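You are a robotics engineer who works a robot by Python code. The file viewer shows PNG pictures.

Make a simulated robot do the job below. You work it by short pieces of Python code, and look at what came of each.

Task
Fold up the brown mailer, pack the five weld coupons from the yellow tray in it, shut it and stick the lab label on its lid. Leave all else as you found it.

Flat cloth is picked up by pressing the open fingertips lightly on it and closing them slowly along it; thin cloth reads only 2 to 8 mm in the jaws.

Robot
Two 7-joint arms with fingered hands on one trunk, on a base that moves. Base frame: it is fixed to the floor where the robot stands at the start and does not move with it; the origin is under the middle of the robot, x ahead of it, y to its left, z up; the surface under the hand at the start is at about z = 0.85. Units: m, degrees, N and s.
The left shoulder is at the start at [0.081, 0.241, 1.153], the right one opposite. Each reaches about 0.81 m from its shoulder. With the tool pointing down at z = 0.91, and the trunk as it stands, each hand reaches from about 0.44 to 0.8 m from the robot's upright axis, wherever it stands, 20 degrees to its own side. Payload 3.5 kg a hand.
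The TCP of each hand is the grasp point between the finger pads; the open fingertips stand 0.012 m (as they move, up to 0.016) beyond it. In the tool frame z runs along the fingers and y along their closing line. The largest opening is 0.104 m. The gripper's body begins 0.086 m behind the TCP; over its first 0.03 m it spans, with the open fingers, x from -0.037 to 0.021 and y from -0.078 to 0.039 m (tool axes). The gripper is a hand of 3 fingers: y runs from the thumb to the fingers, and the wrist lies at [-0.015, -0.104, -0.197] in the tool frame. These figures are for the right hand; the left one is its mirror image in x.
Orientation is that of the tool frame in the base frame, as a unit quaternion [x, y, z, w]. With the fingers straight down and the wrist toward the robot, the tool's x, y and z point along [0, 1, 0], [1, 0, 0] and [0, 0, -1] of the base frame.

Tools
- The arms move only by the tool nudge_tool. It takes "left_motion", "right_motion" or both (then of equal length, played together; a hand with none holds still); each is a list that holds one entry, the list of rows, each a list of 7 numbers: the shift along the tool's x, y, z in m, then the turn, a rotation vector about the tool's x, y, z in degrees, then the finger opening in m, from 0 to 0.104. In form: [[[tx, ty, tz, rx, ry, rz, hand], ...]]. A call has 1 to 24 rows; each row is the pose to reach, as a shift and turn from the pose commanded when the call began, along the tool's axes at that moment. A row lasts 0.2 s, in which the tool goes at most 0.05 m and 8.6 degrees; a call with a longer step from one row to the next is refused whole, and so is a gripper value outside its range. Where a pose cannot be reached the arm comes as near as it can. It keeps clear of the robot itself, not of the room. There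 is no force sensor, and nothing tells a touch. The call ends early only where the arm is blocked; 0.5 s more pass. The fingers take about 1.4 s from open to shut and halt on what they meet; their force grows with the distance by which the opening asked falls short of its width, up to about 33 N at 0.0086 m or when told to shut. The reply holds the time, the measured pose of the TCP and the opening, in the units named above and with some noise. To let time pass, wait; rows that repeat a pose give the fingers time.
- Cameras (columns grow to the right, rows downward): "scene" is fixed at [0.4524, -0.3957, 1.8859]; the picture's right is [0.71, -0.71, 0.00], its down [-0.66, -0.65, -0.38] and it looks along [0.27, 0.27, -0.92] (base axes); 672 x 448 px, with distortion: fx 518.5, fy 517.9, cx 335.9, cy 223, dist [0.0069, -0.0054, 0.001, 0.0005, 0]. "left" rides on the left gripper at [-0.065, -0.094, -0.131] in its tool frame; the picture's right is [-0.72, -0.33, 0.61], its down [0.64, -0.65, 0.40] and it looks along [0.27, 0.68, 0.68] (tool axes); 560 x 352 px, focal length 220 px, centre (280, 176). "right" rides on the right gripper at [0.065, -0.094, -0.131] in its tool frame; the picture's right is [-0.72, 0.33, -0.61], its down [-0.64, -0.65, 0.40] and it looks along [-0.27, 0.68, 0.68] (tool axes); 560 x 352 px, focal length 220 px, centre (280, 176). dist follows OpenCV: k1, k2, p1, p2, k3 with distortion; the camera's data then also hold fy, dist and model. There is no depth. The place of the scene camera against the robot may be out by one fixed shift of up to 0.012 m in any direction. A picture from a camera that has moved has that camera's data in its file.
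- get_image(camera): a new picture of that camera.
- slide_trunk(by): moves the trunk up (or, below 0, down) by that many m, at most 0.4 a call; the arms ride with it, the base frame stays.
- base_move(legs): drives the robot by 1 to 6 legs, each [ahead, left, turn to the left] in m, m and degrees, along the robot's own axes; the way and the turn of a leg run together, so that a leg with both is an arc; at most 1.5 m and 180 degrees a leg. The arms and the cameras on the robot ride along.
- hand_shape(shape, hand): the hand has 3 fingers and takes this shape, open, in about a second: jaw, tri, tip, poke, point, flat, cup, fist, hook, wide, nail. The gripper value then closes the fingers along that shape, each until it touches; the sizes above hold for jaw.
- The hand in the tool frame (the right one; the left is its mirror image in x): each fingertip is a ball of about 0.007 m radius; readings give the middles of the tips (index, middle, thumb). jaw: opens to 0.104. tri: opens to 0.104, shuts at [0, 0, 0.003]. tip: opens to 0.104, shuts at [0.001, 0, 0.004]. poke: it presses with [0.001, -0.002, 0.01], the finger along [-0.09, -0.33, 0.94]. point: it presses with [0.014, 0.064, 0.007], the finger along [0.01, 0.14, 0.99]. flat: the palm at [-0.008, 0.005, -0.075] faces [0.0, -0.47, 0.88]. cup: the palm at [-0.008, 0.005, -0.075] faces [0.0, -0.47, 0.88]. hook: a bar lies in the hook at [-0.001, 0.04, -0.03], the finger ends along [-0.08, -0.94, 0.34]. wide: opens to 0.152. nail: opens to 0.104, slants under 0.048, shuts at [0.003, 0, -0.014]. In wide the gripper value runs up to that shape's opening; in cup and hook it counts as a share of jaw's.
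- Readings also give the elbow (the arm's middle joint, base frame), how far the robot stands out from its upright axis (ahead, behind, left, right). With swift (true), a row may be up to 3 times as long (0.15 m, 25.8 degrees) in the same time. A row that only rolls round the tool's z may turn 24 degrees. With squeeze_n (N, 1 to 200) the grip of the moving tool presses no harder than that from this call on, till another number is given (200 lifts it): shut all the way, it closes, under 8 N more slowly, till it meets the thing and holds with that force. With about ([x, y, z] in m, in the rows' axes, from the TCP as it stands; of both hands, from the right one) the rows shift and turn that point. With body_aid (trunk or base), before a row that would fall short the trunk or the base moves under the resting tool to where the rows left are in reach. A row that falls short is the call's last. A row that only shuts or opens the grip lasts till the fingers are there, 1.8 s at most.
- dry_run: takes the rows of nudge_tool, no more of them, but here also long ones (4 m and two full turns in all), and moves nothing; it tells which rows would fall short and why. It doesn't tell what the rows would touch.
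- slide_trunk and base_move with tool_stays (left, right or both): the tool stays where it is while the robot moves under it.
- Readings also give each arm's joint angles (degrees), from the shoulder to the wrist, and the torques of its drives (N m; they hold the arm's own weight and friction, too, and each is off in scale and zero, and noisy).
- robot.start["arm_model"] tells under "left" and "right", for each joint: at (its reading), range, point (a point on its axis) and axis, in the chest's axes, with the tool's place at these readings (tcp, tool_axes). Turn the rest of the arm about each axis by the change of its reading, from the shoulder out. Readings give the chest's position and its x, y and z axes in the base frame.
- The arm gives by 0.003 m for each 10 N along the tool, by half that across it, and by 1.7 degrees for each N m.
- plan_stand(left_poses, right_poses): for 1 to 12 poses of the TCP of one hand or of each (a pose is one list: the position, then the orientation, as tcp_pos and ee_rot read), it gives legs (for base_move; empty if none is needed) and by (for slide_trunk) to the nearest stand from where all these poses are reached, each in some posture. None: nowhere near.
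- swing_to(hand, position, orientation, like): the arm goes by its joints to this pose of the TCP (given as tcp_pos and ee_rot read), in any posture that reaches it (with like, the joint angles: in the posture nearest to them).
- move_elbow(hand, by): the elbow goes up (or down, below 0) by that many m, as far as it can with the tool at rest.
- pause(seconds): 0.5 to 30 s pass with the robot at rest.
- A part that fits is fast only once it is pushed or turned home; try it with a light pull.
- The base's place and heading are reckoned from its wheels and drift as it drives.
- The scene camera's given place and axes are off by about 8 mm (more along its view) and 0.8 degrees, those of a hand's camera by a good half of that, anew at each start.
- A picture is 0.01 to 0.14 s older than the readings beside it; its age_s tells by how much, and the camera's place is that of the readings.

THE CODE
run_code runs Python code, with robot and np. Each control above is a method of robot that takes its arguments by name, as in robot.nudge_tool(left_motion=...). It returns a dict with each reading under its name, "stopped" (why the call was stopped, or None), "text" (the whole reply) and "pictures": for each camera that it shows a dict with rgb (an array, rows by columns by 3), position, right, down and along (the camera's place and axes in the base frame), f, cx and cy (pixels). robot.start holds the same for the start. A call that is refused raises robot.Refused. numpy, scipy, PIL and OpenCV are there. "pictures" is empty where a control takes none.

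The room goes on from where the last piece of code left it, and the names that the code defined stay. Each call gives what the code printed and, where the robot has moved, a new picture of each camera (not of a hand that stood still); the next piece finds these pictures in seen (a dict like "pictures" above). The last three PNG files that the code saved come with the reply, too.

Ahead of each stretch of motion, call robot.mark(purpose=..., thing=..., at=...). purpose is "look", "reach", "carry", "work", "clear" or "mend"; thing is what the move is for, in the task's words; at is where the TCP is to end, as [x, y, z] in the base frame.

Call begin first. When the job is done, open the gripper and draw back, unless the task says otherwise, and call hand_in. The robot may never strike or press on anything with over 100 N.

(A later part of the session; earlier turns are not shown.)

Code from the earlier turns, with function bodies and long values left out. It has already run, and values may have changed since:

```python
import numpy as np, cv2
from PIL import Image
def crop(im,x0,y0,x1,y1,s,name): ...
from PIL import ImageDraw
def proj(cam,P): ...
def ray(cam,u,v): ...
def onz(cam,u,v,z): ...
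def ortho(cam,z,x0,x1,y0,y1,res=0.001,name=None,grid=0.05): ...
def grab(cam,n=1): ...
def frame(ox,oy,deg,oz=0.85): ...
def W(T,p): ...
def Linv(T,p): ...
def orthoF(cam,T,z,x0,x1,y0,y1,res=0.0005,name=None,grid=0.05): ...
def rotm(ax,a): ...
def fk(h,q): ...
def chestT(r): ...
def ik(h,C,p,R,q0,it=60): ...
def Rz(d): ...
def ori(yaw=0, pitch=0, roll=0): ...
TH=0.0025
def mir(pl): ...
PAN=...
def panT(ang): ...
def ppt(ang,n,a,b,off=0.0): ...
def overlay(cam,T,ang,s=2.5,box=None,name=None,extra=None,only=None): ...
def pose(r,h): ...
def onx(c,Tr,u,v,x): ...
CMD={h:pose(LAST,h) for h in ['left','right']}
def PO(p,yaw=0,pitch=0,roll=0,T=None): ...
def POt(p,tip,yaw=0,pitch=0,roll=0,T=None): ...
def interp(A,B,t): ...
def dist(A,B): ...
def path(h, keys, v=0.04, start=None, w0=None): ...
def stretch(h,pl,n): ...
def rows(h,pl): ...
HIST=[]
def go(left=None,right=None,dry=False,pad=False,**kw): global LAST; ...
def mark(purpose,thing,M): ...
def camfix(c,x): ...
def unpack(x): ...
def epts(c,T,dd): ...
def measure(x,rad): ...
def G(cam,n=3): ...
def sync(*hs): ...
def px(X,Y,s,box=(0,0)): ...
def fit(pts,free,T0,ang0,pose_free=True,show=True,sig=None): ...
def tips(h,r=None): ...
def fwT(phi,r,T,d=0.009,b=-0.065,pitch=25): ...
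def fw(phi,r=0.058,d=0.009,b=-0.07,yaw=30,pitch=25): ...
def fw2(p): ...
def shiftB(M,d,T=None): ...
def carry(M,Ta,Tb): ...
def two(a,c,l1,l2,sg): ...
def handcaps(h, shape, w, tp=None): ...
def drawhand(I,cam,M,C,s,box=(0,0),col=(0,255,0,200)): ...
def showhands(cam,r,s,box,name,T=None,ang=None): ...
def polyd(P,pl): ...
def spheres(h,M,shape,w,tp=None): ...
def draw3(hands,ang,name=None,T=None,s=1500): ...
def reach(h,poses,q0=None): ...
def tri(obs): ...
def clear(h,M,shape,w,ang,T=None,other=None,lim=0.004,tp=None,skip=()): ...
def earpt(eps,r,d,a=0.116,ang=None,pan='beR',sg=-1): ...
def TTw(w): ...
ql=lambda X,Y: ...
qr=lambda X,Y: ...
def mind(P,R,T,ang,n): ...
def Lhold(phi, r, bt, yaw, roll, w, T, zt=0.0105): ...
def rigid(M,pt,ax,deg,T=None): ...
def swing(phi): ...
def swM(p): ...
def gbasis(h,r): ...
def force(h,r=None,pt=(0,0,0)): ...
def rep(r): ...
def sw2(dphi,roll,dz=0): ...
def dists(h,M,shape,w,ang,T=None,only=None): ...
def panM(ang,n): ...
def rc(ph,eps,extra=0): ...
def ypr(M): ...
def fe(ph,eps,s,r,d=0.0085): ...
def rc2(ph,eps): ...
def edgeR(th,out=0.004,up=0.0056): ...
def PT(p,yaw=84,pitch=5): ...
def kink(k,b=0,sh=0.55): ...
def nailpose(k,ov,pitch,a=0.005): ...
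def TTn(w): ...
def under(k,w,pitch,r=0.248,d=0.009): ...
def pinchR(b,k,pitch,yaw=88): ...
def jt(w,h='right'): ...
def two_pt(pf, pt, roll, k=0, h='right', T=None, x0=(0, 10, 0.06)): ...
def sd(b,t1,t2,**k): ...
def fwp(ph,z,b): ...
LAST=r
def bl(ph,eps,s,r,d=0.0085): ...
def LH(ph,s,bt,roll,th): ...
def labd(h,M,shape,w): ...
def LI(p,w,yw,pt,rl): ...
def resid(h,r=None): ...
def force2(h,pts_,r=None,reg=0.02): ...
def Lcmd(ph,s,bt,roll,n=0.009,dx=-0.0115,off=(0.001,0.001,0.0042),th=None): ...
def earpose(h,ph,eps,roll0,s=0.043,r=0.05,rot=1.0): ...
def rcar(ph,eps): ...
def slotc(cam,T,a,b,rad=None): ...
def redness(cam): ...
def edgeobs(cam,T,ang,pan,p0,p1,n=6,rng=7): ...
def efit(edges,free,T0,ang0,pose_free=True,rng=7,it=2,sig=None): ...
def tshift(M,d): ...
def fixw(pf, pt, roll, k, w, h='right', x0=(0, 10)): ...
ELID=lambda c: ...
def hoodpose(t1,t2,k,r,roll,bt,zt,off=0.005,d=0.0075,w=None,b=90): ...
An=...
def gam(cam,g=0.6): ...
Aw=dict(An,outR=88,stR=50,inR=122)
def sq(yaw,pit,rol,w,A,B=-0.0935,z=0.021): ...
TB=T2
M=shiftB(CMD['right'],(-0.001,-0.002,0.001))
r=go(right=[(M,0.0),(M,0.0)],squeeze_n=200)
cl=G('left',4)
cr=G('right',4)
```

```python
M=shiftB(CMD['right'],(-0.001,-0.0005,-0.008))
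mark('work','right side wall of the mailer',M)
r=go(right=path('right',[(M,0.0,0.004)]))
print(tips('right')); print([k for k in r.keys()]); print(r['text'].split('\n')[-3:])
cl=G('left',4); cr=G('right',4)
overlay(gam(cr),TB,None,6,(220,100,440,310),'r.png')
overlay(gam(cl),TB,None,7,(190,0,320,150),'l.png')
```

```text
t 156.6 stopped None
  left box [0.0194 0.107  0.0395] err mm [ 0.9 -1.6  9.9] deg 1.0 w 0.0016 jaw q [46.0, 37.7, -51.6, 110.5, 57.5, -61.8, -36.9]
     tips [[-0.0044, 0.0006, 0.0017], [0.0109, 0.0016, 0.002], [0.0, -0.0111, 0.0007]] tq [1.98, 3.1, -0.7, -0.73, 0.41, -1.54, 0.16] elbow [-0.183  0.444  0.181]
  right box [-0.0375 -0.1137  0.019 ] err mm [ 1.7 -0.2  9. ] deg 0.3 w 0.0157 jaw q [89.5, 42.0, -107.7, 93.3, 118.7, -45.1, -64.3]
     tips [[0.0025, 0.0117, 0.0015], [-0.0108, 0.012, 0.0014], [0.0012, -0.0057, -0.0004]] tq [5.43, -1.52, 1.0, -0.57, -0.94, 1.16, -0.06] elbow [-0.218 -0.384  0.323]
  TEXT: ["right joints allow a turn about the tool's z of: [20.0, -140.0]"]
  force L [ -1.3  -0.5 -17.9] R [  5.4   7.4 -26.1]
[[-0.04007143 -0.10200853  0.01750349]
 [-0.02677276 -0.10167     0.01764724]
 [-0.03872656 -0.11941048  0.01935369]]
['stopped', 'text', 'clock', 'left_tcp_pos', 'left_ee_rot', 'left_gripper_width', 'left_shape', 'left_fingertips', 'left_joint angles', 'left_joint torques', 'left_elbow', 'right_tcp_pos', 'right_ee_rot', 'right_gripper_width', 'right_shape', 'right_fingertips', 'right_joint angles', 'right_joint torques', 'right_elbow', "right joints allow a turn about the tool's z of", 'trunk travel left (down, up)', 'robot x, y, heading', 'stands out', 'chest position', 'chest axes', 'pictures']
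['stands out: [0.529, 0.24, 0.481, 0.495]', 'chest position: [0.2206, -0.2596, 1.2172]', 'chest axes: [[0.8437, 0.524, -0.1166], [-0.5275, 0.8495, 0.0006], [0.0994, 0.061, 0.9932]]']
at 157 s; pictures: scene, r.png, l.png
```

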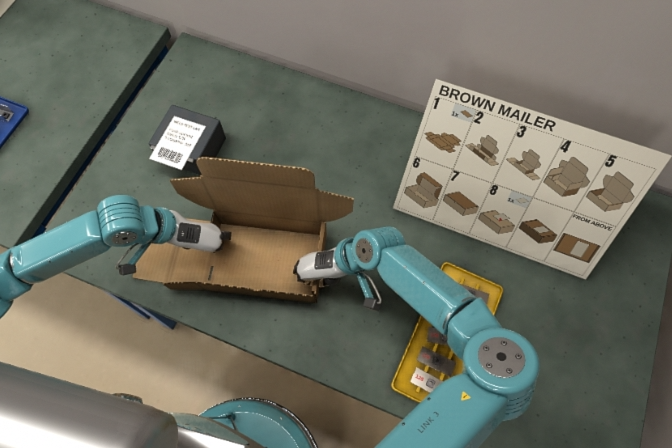

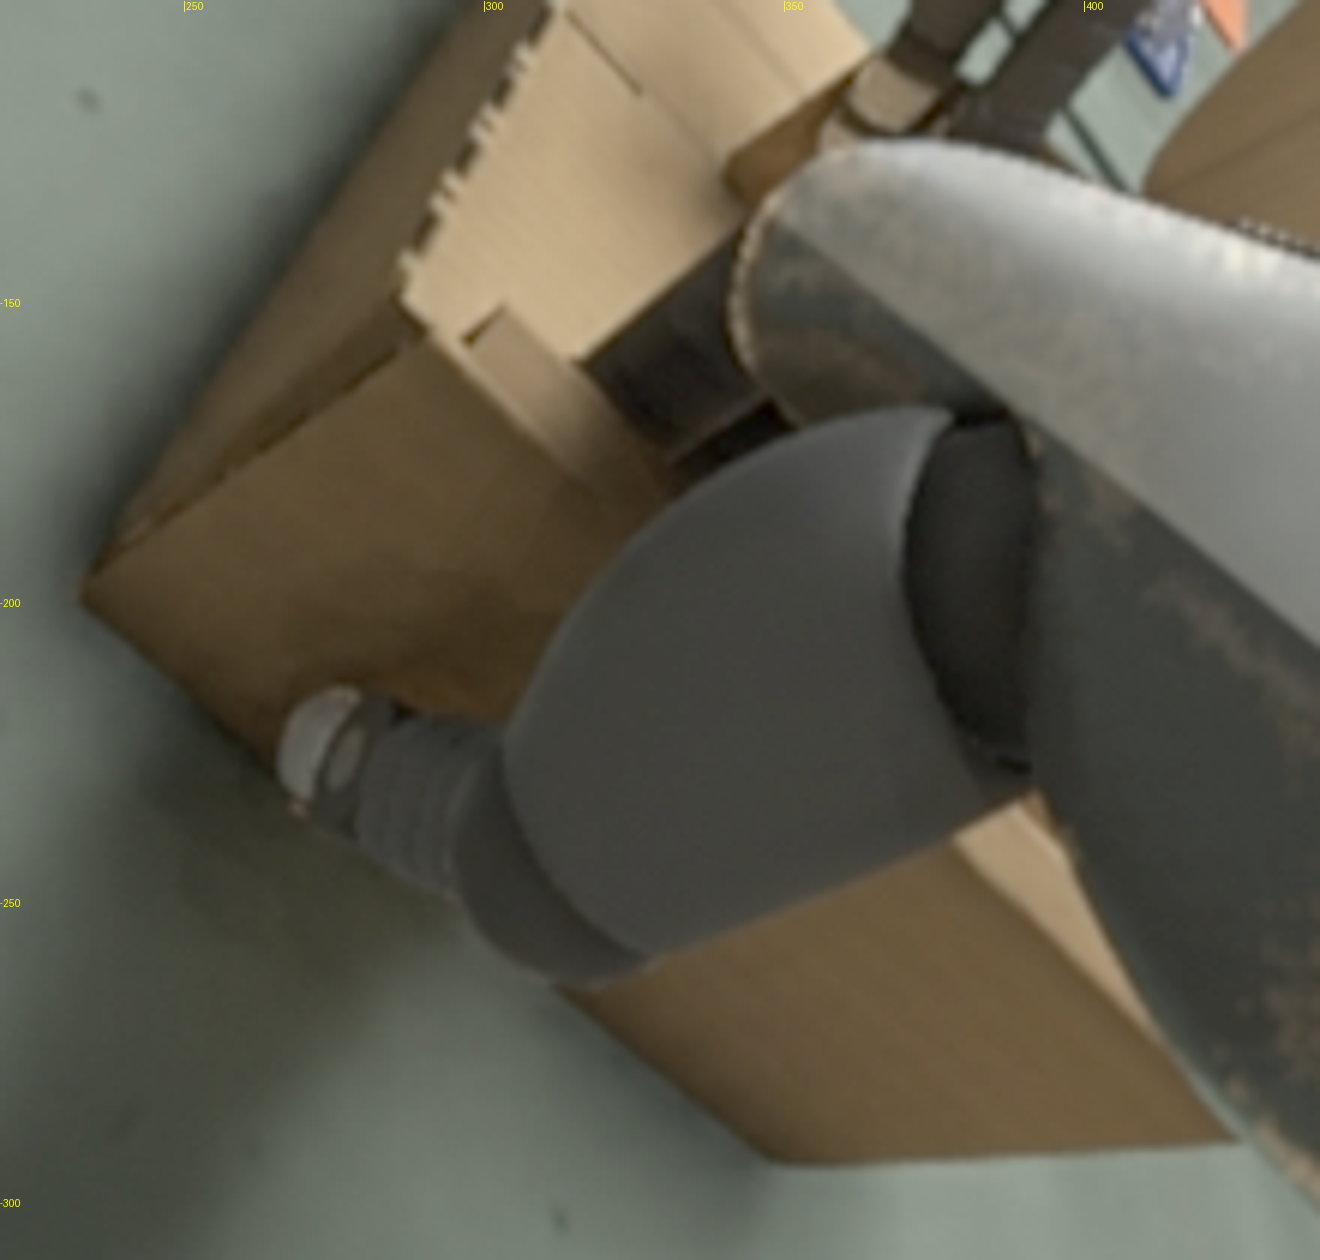

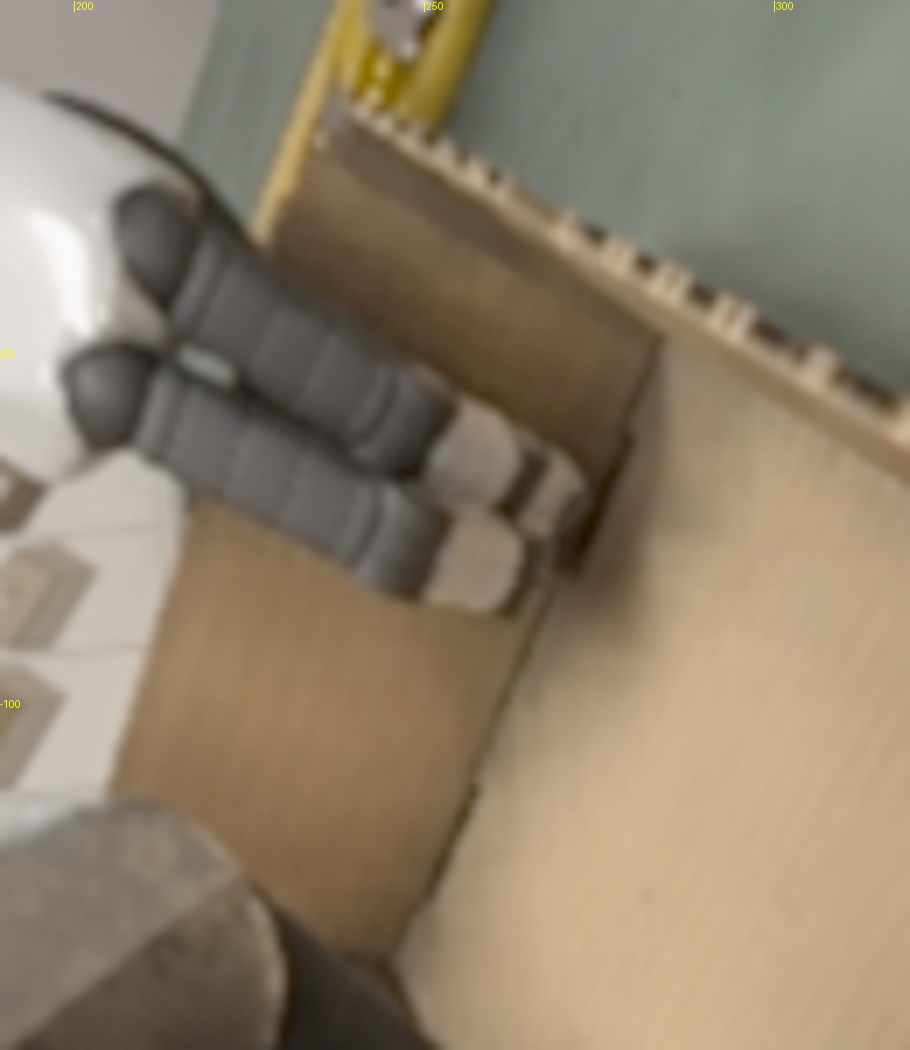

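```python
for h in HIST[-4:]: print([l for l in h['text'].split('\n') if ':' not in l or 'click' in l.lower()], len(h['text']))
cl=G('left',8); cr=G('right',8)
A1=dict(An,outR=90,stR=90,inR=90,front=84)
ims=[overlay(gam(cr),TB,A1,16,(280,135,330,180)),overlay(gam(cr),TB,dict(A1,stR=65,inR=115),16,(280,135,330,180))]
I=Image.new('RGB',(1600,720)); I.paste(ims[0],(0,0)); I.paste(ims[1],(800,0)); I.save('r.png')
ims=[overlay(gam(cl),TB,A1,9,(195,40,295,145),only=['inR','base']),overlay(gam(cl),TB,None,9,(195,40,295,145))]
I=Image.new('RGB',(1800,945)); I.paste(ims[0],(0,0)); I.paste(ims[1],(900,0)); I.save('l.png')
```

```text
[] 1116
[] 1126
[] 1124
[] 1126
at 157 s; pictures: r.png, l.png
```

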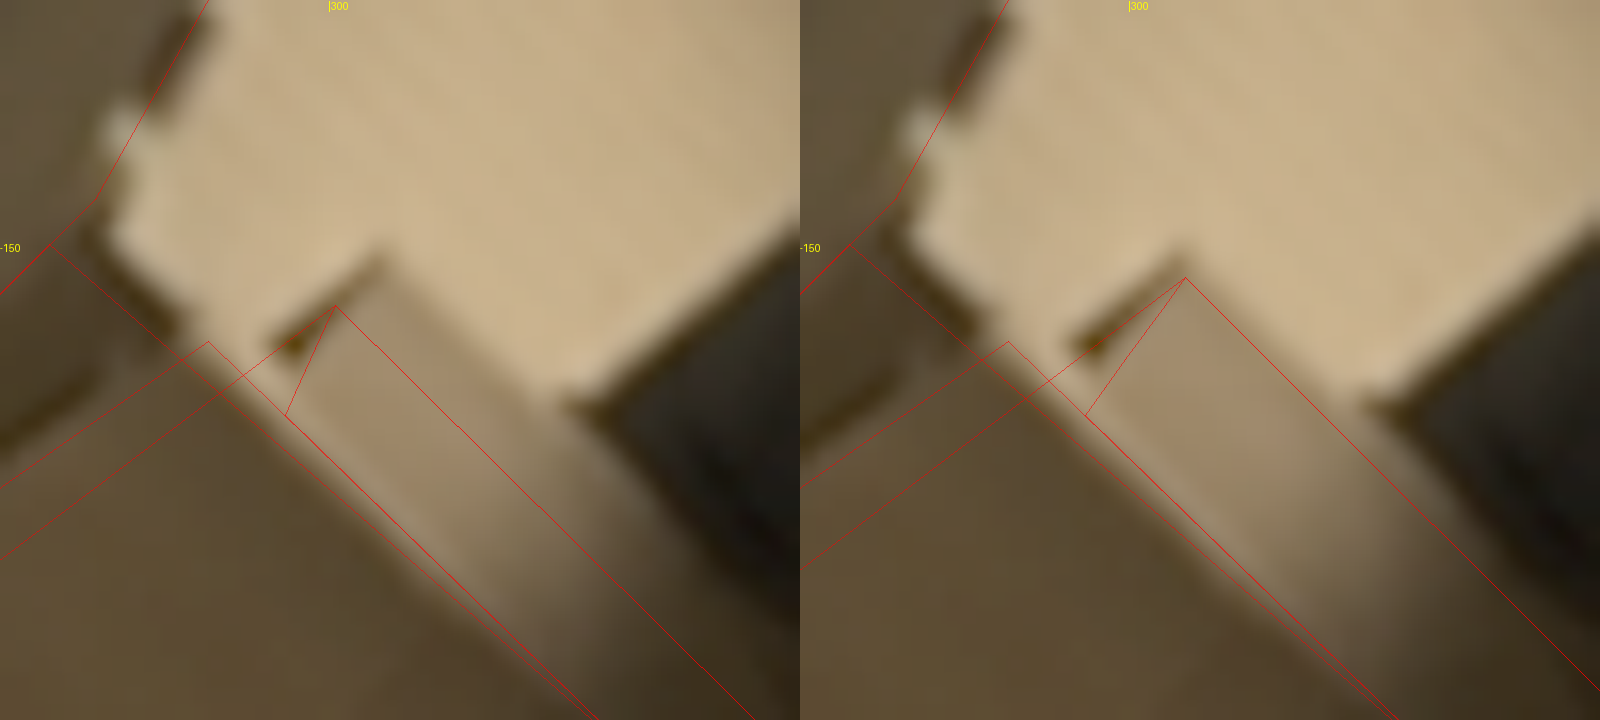

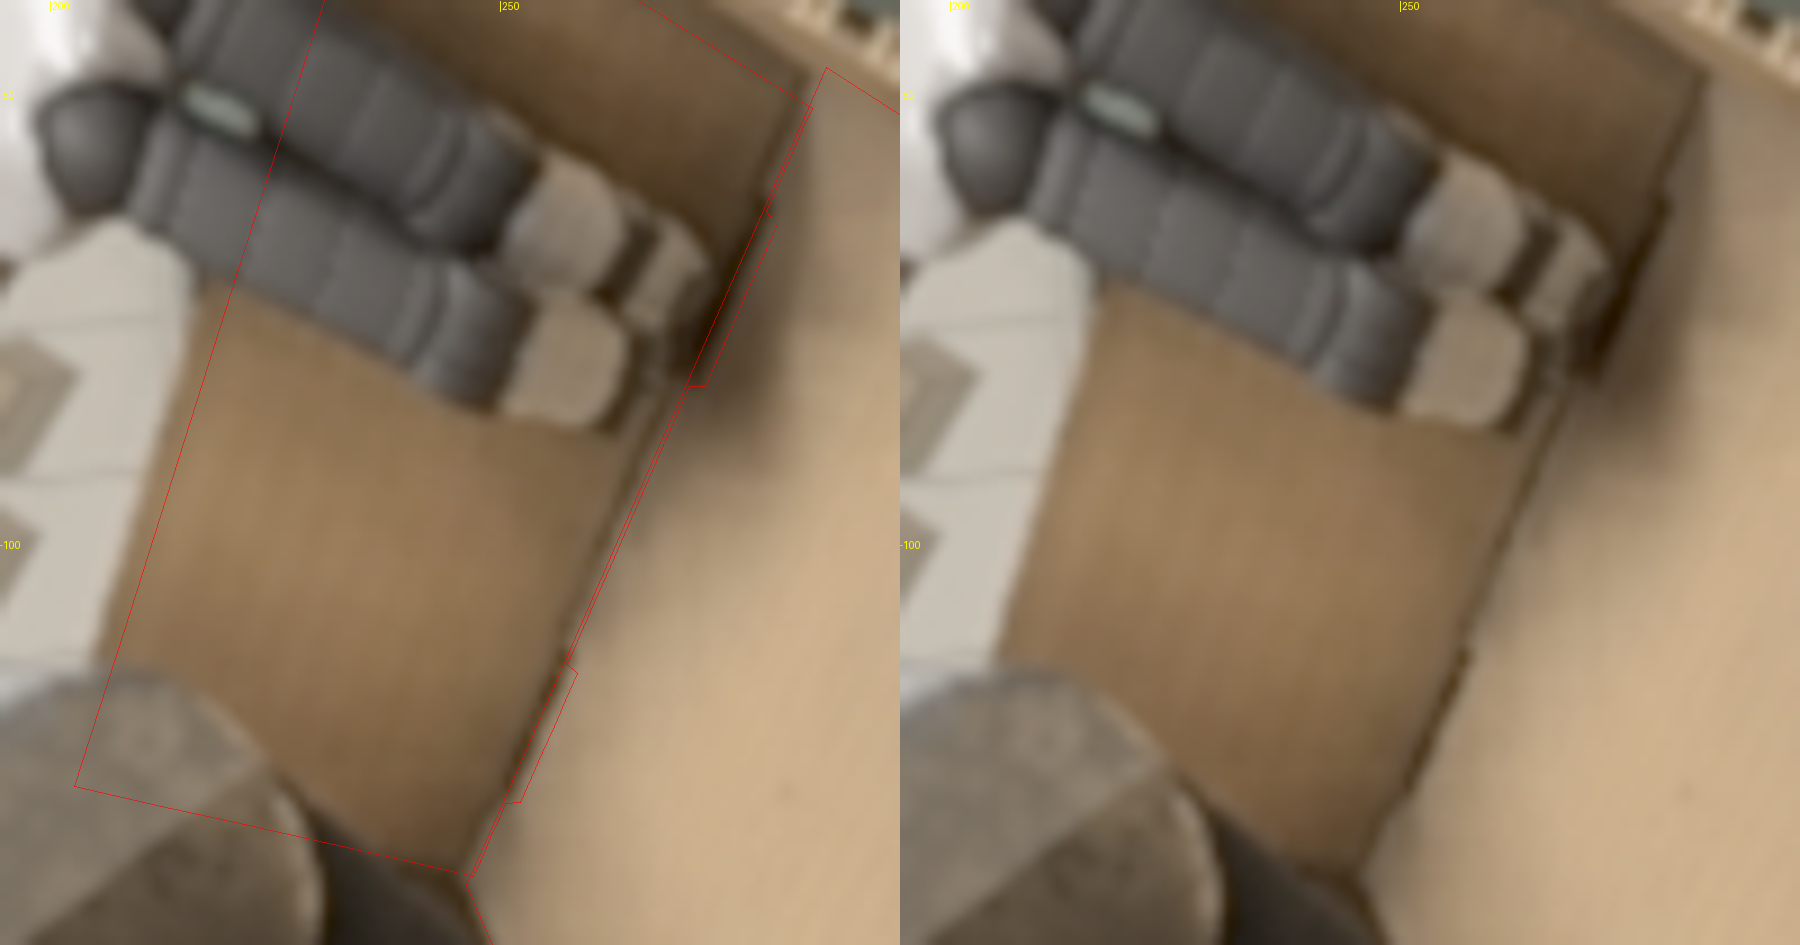

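```python
ORp=('right',pose(LAST,'right'),'jaw',0.016,LAST['right_fingertips'])
A1=dict(An,outR=90,stR=68,inR=112,front=84,beL=88,back=91)
ML=CMD['left'].copy(); print(ypr(ML),Linv(TB,ML[:3,3]))
fl=(jt(0,'left')[0]+jt(0,'left')[1])/2
def Lp(z,A=0.026,B=-0.1105): return POt((A,B,z),fl,-84,10,7)
La=shiftB(ML,(0,0,0.009))
Lb=shiftB(ML,(0,0.004,0.016))
Lc=shiftB(ML,(0,0.006,0.058))
Ld=Lp(0.108,B=-0.085); Le=Lp(0.094); Lf=Lp(0.074)
for M,w in [(Lb,0.02),(Lc,0.02),(Ld,0),(Le,0),(Lp(0.084),0)]:
    print(np.round(Linv(TB,W(M,jt(w,'left'))),4).tolist(),clear('left',M,'jaw',w,A1,other=ORp,lim=0.012))
pl=path('left',[(La,0,0.01),(Lb,0.018,0.01),(Lc,0.02,0.025),(Ld,0.0,0.04),(Le,0,0.02)])
print(reach('left',[p[0] for p in pl]))
r=go(left=pl,dry=True)
```

```text
[-91.   0.  20.] [0.01849794 0.10858233 0.02956041]
[[0.0138, 0.0952, 0.0398], [0.0298, 0.0948, 0.0456], [0.0198, 0.1301, 0.0432]] thumb1|beL:7 middle1|beL:10 index1|beL:10 thumb2|beL:11
[[0.0138, 0.0972, 0.0818], [0.0298, 0.0968, 0.0876], [0.0198, 0.1321, 0.0852]] 
[[0.0176, -0.0861, 0.107], [0.0344, -0.0839, 0.109], [0.0218, -0.0704, 0.1066]] 
[[0.0176, -0.1116, 0.093], [0.0344, -0.1094, 0.095], [0.0218, -0.0959, 0.0926]] index1|inR:8 index1|stR:8 middle1|inR:9 middle1|stR:9 index1|outR:10 thumb1|stR:10 thumb1|inR:10 index3|OTHER:10 index2|OTHER:12
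[[0.0176, -0.1116, 0.083], [0.0344, -0.1094, 0.085], [0.0218, -0.0959, 0.0826]] index1|stR:-2 index1|inR:-2 middle1|inR:-1 middle1|stR:-1 index1|outR:0 middle1|outR:3 thumb1|stR:4 thumb1|inR:4 middle1|beR:8 index3|OTHER:9 index1|beR:10 thumb1|outR:11 index2|OTHER:11 index2|inR:12 index2|stR:12 palm|OTHER:12
[34, 33, 32, 30, 34, 38, 43, 41, 35, 34, 32]
11 rows; every row is in reach
left fingertips at the last pose, as now bent (base frame): [[0.673, -0.113, 0.942], [0.684, -0.102, 0.944], [0.668, -0.101, 0.942]]
at 157 s; pictures: scene
```

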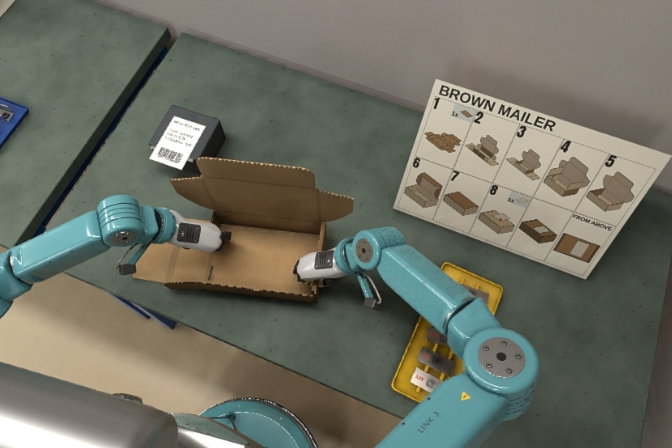

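```python
Ld=Lp(0.108,0.028,-0.085); Le=Lp(0.093,0.028)
pl=path('left',[(La,0,0.01),(Lb,0.018,0.01),(Lc,0.02,0.025),(Ld,0.0,0.04),(Le,0,0.02)])
mark('reach','top of the right side wall of the mailer',Le)
r=go(left=pl)
print(tips('left'),tips('right'))
cs=G('scene',3); cl=G('left',4); cr=G('right',4)
overlay(gam(cr),TB,A1,4,(220,40,480,310),'r.png')
overlay(gam(cl),TB,A1,3,(100,0,500,350),'l.png')
overlay(cs,TB,A1,4,(110,130,380,330),'s.png')
```

```text
t 159.4 stopped None
  left box [ 0.025  -0.103   0.0915] err mm [ 0.8 -0.1 -3.8] deg 0.4 w 0.0003 jaw q [59.4, 4.0, -54.9, 83.2, 54.4, -63.9, -20.5]
     tips [[-0.0065, 0.0015, 0.004], [0.0102, 0.0014, 0.0033], [0.0012, -0.0024, 0.0022]] tq [12.27, -2.86, 5.1, 3.67, 0.15, 0.71, -0.01] elbow [-0.126  0.269  0.193]
  right box [-0.0373 -0.1145  0.0181] err mm [ 2.  -1.   8.1] deg 0.4 w 0.0147 jaw q [89.5, 42.0, -107.7, 93.5, 118.6, -44.9, -64.2]
     tips [[0.0025, 0.0117, 0.0015], [-0.0108, 0.012, 0.0014], [0.0009, -0.007, 0.0002]] tq [6.56, -0.09, 0.98, -0.96, -1.11, 0.73, 0.0] elbow [-0.218 -0.384  0.323]
  TEXT: ["left joints allow a turn about the tool's z of: [60.0, -90.0]"]
  force L [ 0.6  0.2 -0.1] R [  4.3   4.  -23.1]
[[ 0.01934805 -0.10586176  0.08701198]
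 [ 0.03567894 -0.10357635  0.08974496]
 [ 0.02627119 -0.10080392  0.0890683 ]] [[-0.03986962 -0.10284348  0.01660345]
 [-0.02657186 -0.10247099  0.01674727]
 [-0.03817128 -0.1215384   0.01785064]]
at 159 s; pictures: scene, left, r.png, l.png, s.png
```

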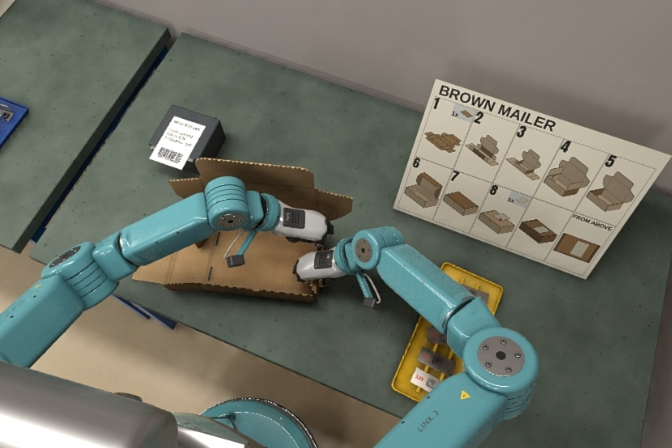

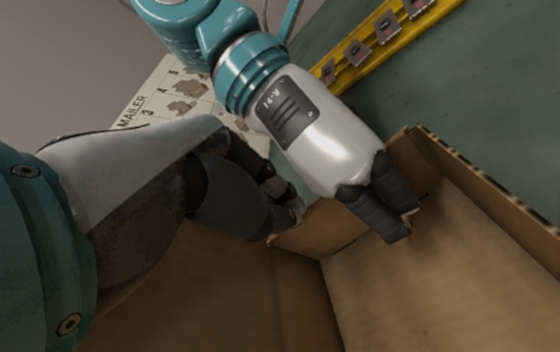

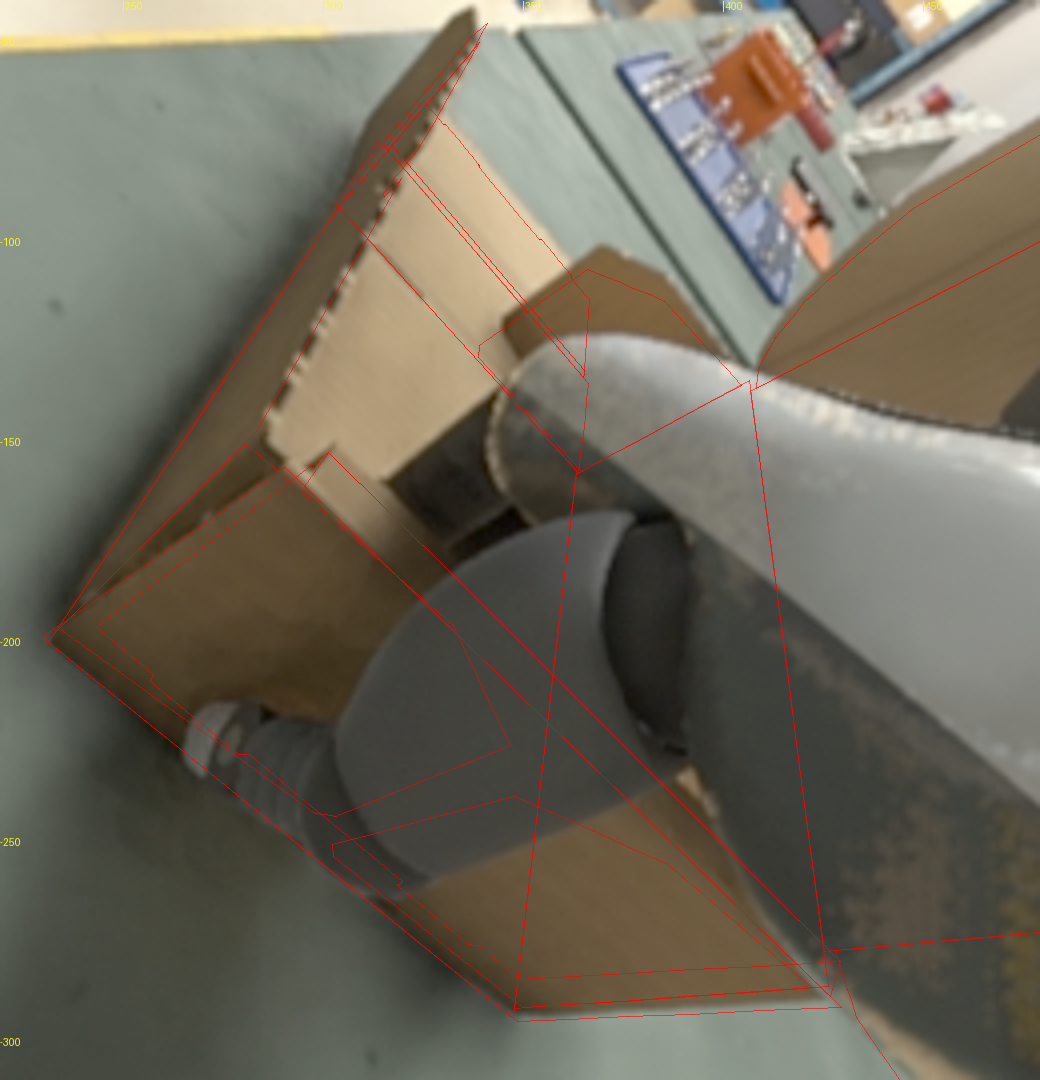

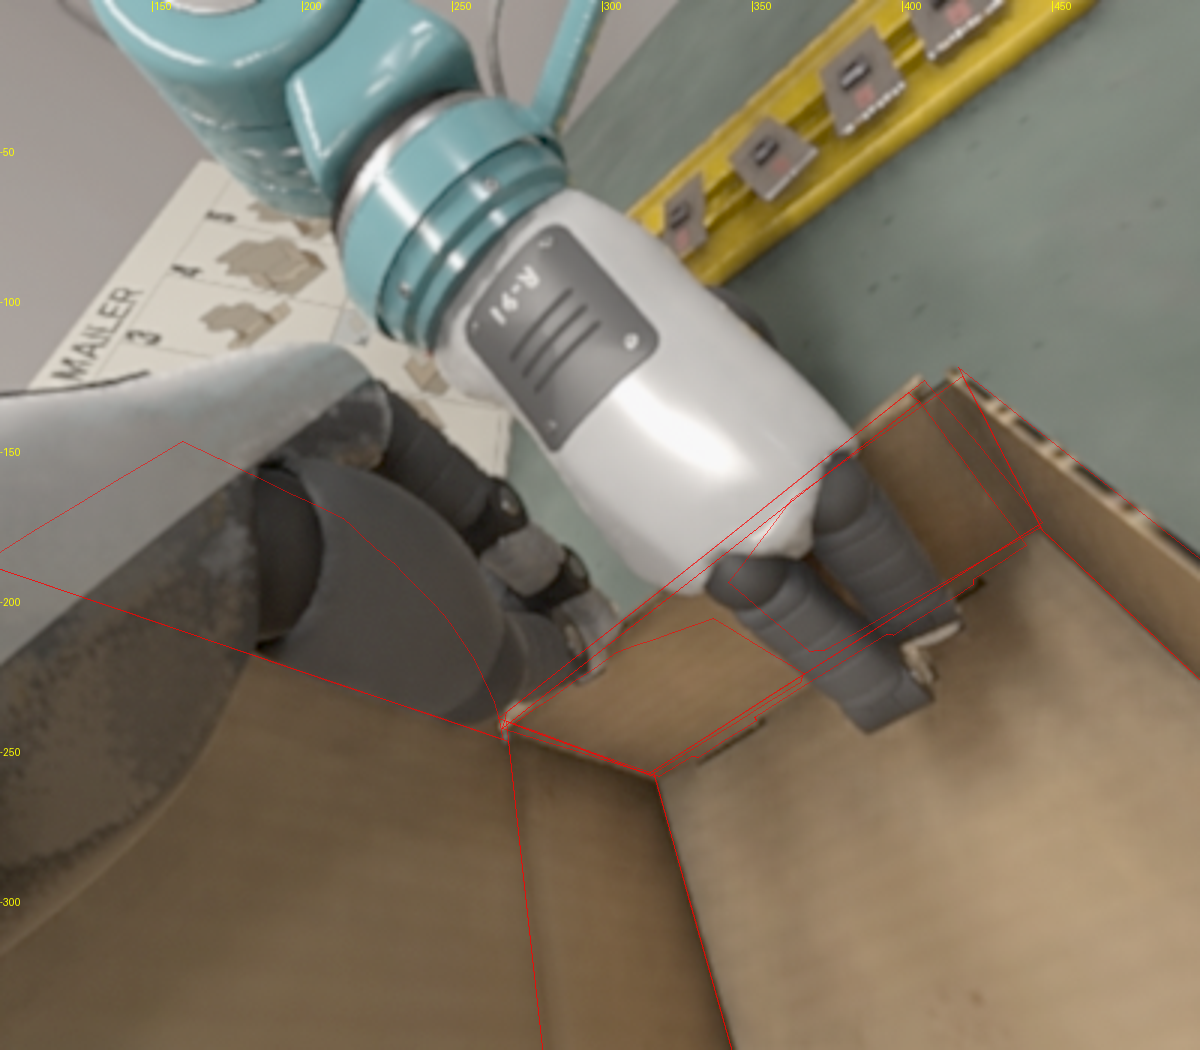

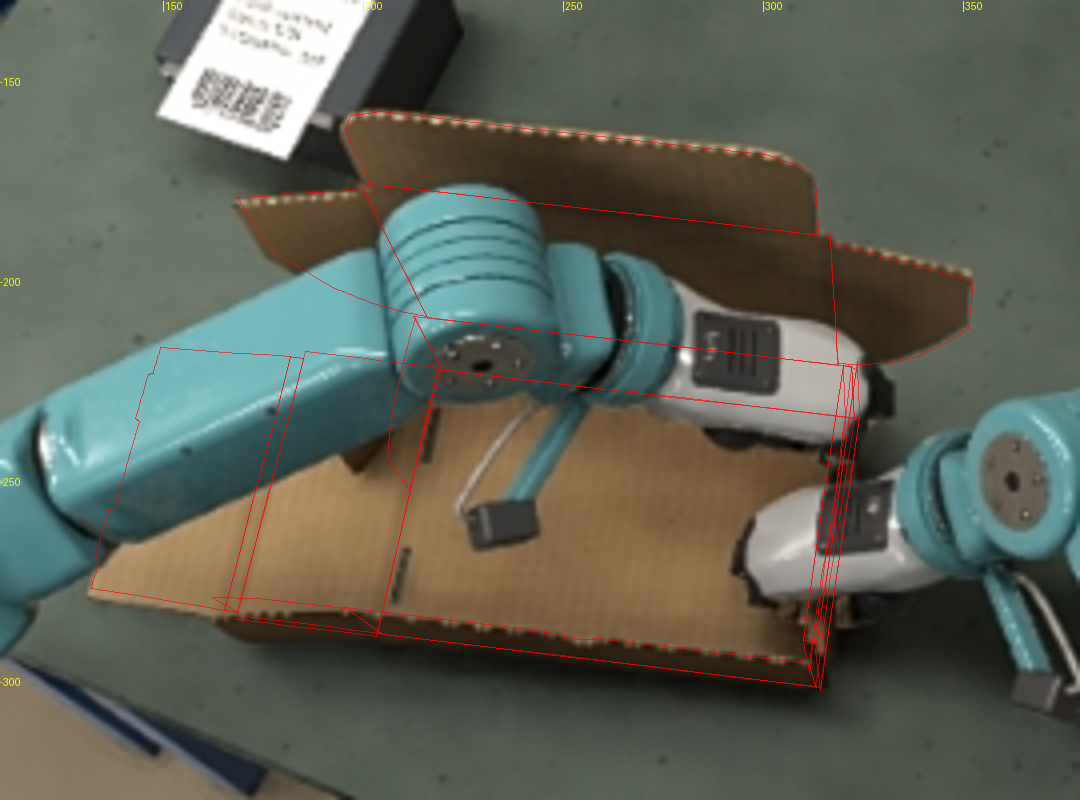

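```python
sync('left')
Ma=shiftB(CMD['left'],(0,-0.0052,-0.001)); Mb=shiftB(Ma,(0,0,-0.018))
mark('work','top of the right side wall of the mailer',Mb)
r=go(left=path('left',[(Ma,0,0.01),(Mb,0,0.006)]))
print(tips('left'),tips('right')); print([k for k in r.keys() if k not in HIST[-3].keys()])
cl=G('left',4); cr=G('right',6)
ims=[overlay(gam(cr),TB,dict(A1,stR=90,inR=90),16,(280,135,330,180)),overlay(gam(cr),TB,dict(A1,stR=65,inR=115),16,(280,135,330,180))]
I=Image.new('RGB',(1600,720)); I.paste(ims[0],(0,0)); I.paste(ims[1],(800,0)); I.save('r.png')
overlay(gam(cl),TB,None,6,(250,100,470,290),'l.png')
```

```text
t 160.7 stopped None
  left box [ 0.0255 -0.1084  0.0861] err mm [ 0.5 -0.2 13.6] deg 0.7 w 0.0003 jaw q [58.7, 3.2, -55.2, 81.7, 53.8, -62.1, -21.4]
     tips [[-0.0057, 0.0029, 0.0041], [0.012, -0.0003, 0.0029], [0.002, 0.0004, 0.0006]] tq [4.27, -1.3, -1.62, -1.88, -0.39, -1.33, -0.07] elbow [-0.127  0.262  0.187]
  right box [-0.0374 -0.1147  0.0178] err mm [ 1.8 -1.1  7.8] deg 0.3 w 0.0147 jaw q [89.4, 41.9, -107.7, 93.2, 118.6, -44.9, -64.4]
     tips [[0.0025, 0.0117, 0.0015], [-0.0108, 0.012, 0.0014], [0.0001, -0.0069, 0.0001]] tq [7.14, -0.54, 0.96, 1.01, -0.7, 0.51, 0.11] elbow [-0.217 -0.387  0.325]
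  TEXT: ["left joints allow a turn about the tool's z of: [60.0, -80.0]"]
  force L [  1.2  -4.6 -21.2] R [  2.1   5.4 -21.4]
[[ 0.02084173 -0.11261831  0.08185829]
 [ 0.03774249 -0.10705252  0.08474901]
 [ 0.02763548 -0.108627    0.08582116]] [[-0.03996331 -0.10299654  0.01627059]
 [-0.02666482 -0.1026577   0.01642976]
 [-0.03751511 -0.12159022  0.017671  ]]
["left joints allow a turn about the tool's z of"]
at 161 s; pictures: scene, left, r.png, l.png
```

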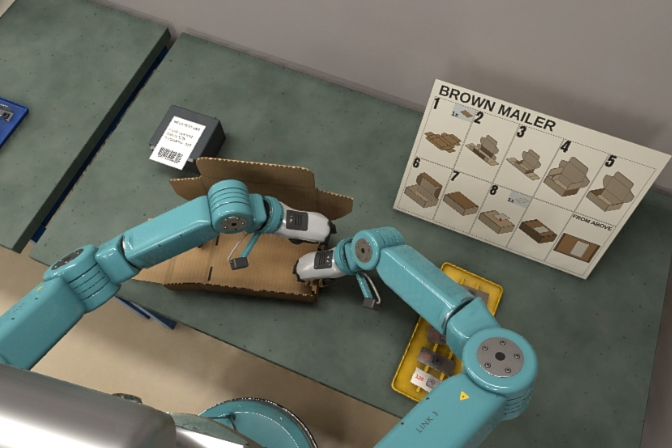

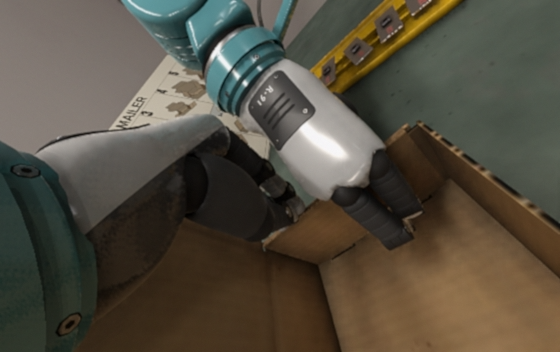

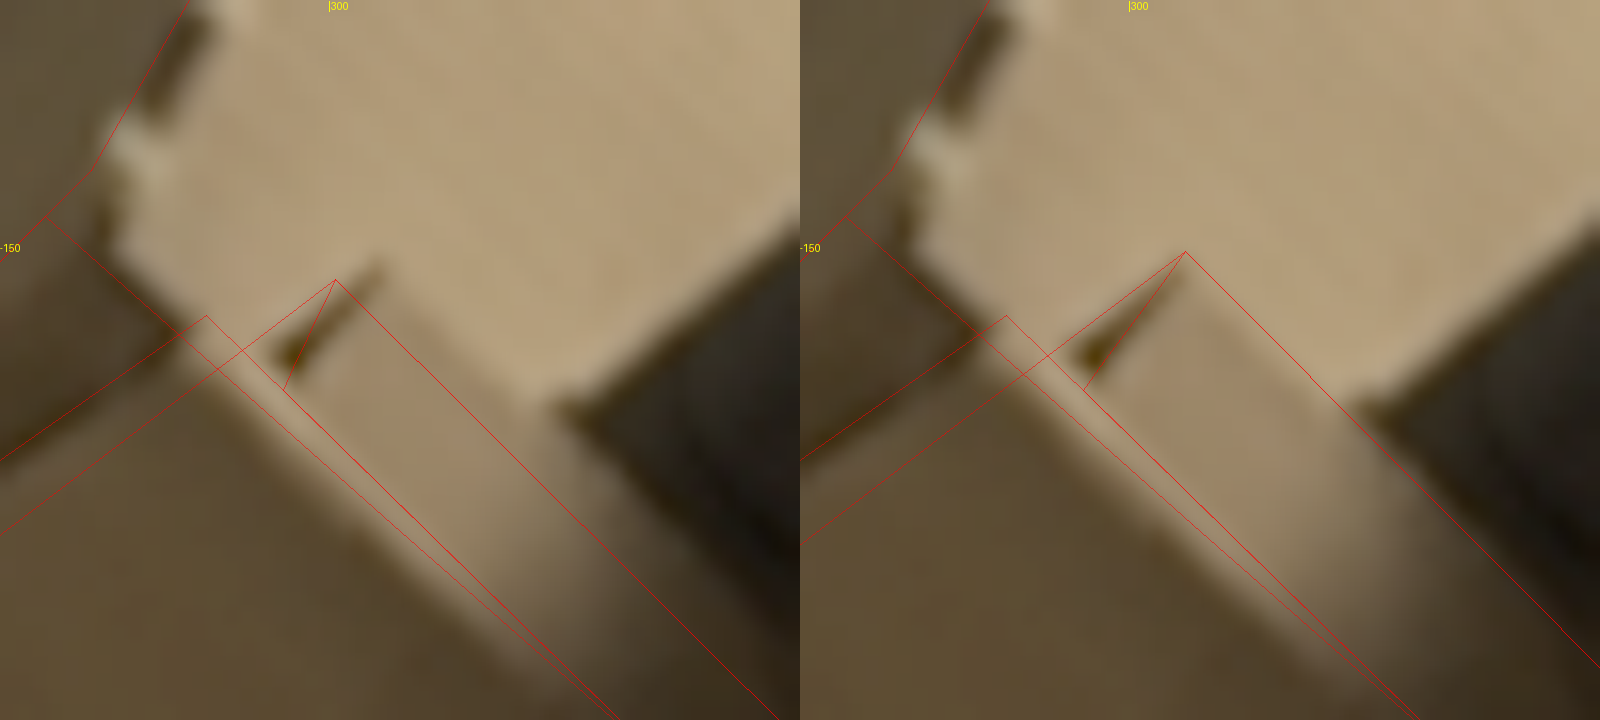

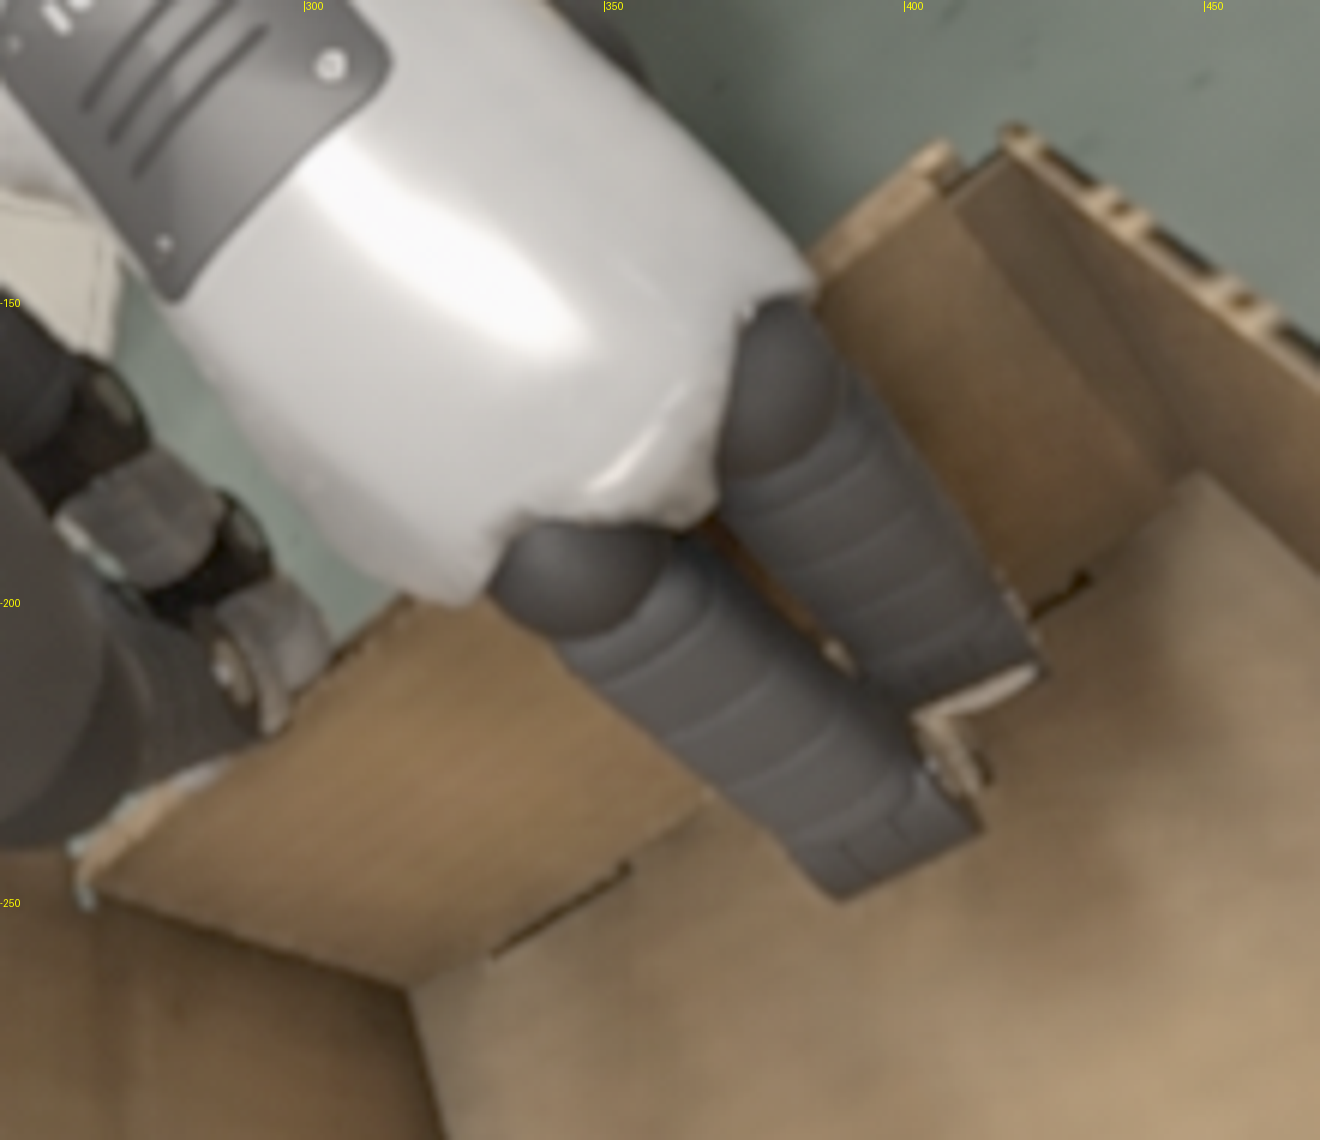

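```python
cl=G('left',10)
A2=dict(An,outR=90,stR=90,inR=91,front=84.5,beL=54,back=91)
def ov2(cam,T,ang,s,box,only):
    I=overlay(cam,T,None,s,box); D=ImageDraw.Draw(I,'RGBA'); Ts=panT(ang)
    cv=lambda uv:((uv[0]-box[0]+0.5)*s-0.5,(uv[1]-box[1]+0.5)*s-0.5)
    for n in only:
        pl=PAN[n][3]
        for z,col in [(0,(255,0,0,160)),(TH,(0,120,255,160))]:
            uv=proj(cam,W(T@Ts[n],np.array([(a,b,z) for a,b in pl+pl[:1]])))
            D.line([cv(p) for p in uv],fill=col)
    return I
ims=[overlay(gam(cl),TB,None,16,(380,110,430,155)),ov2(gam(cl),TB,A2,16,(380,110,430,155),['stR','inR','front']),
     overlay(gam(cl),TB,None,12,(310,225,376,285)),ov2(gam(cl),TB,A2,12,(310,225,376,285),['inR','base'])]
I=Image.new('RGB',(1600,1440))
for i,m in enumerate(ims): I.paste(m,((i%2)*800,(i//2)*720))
I.save('l.png')
```

```text
at 161 s; pictures: l.png
```

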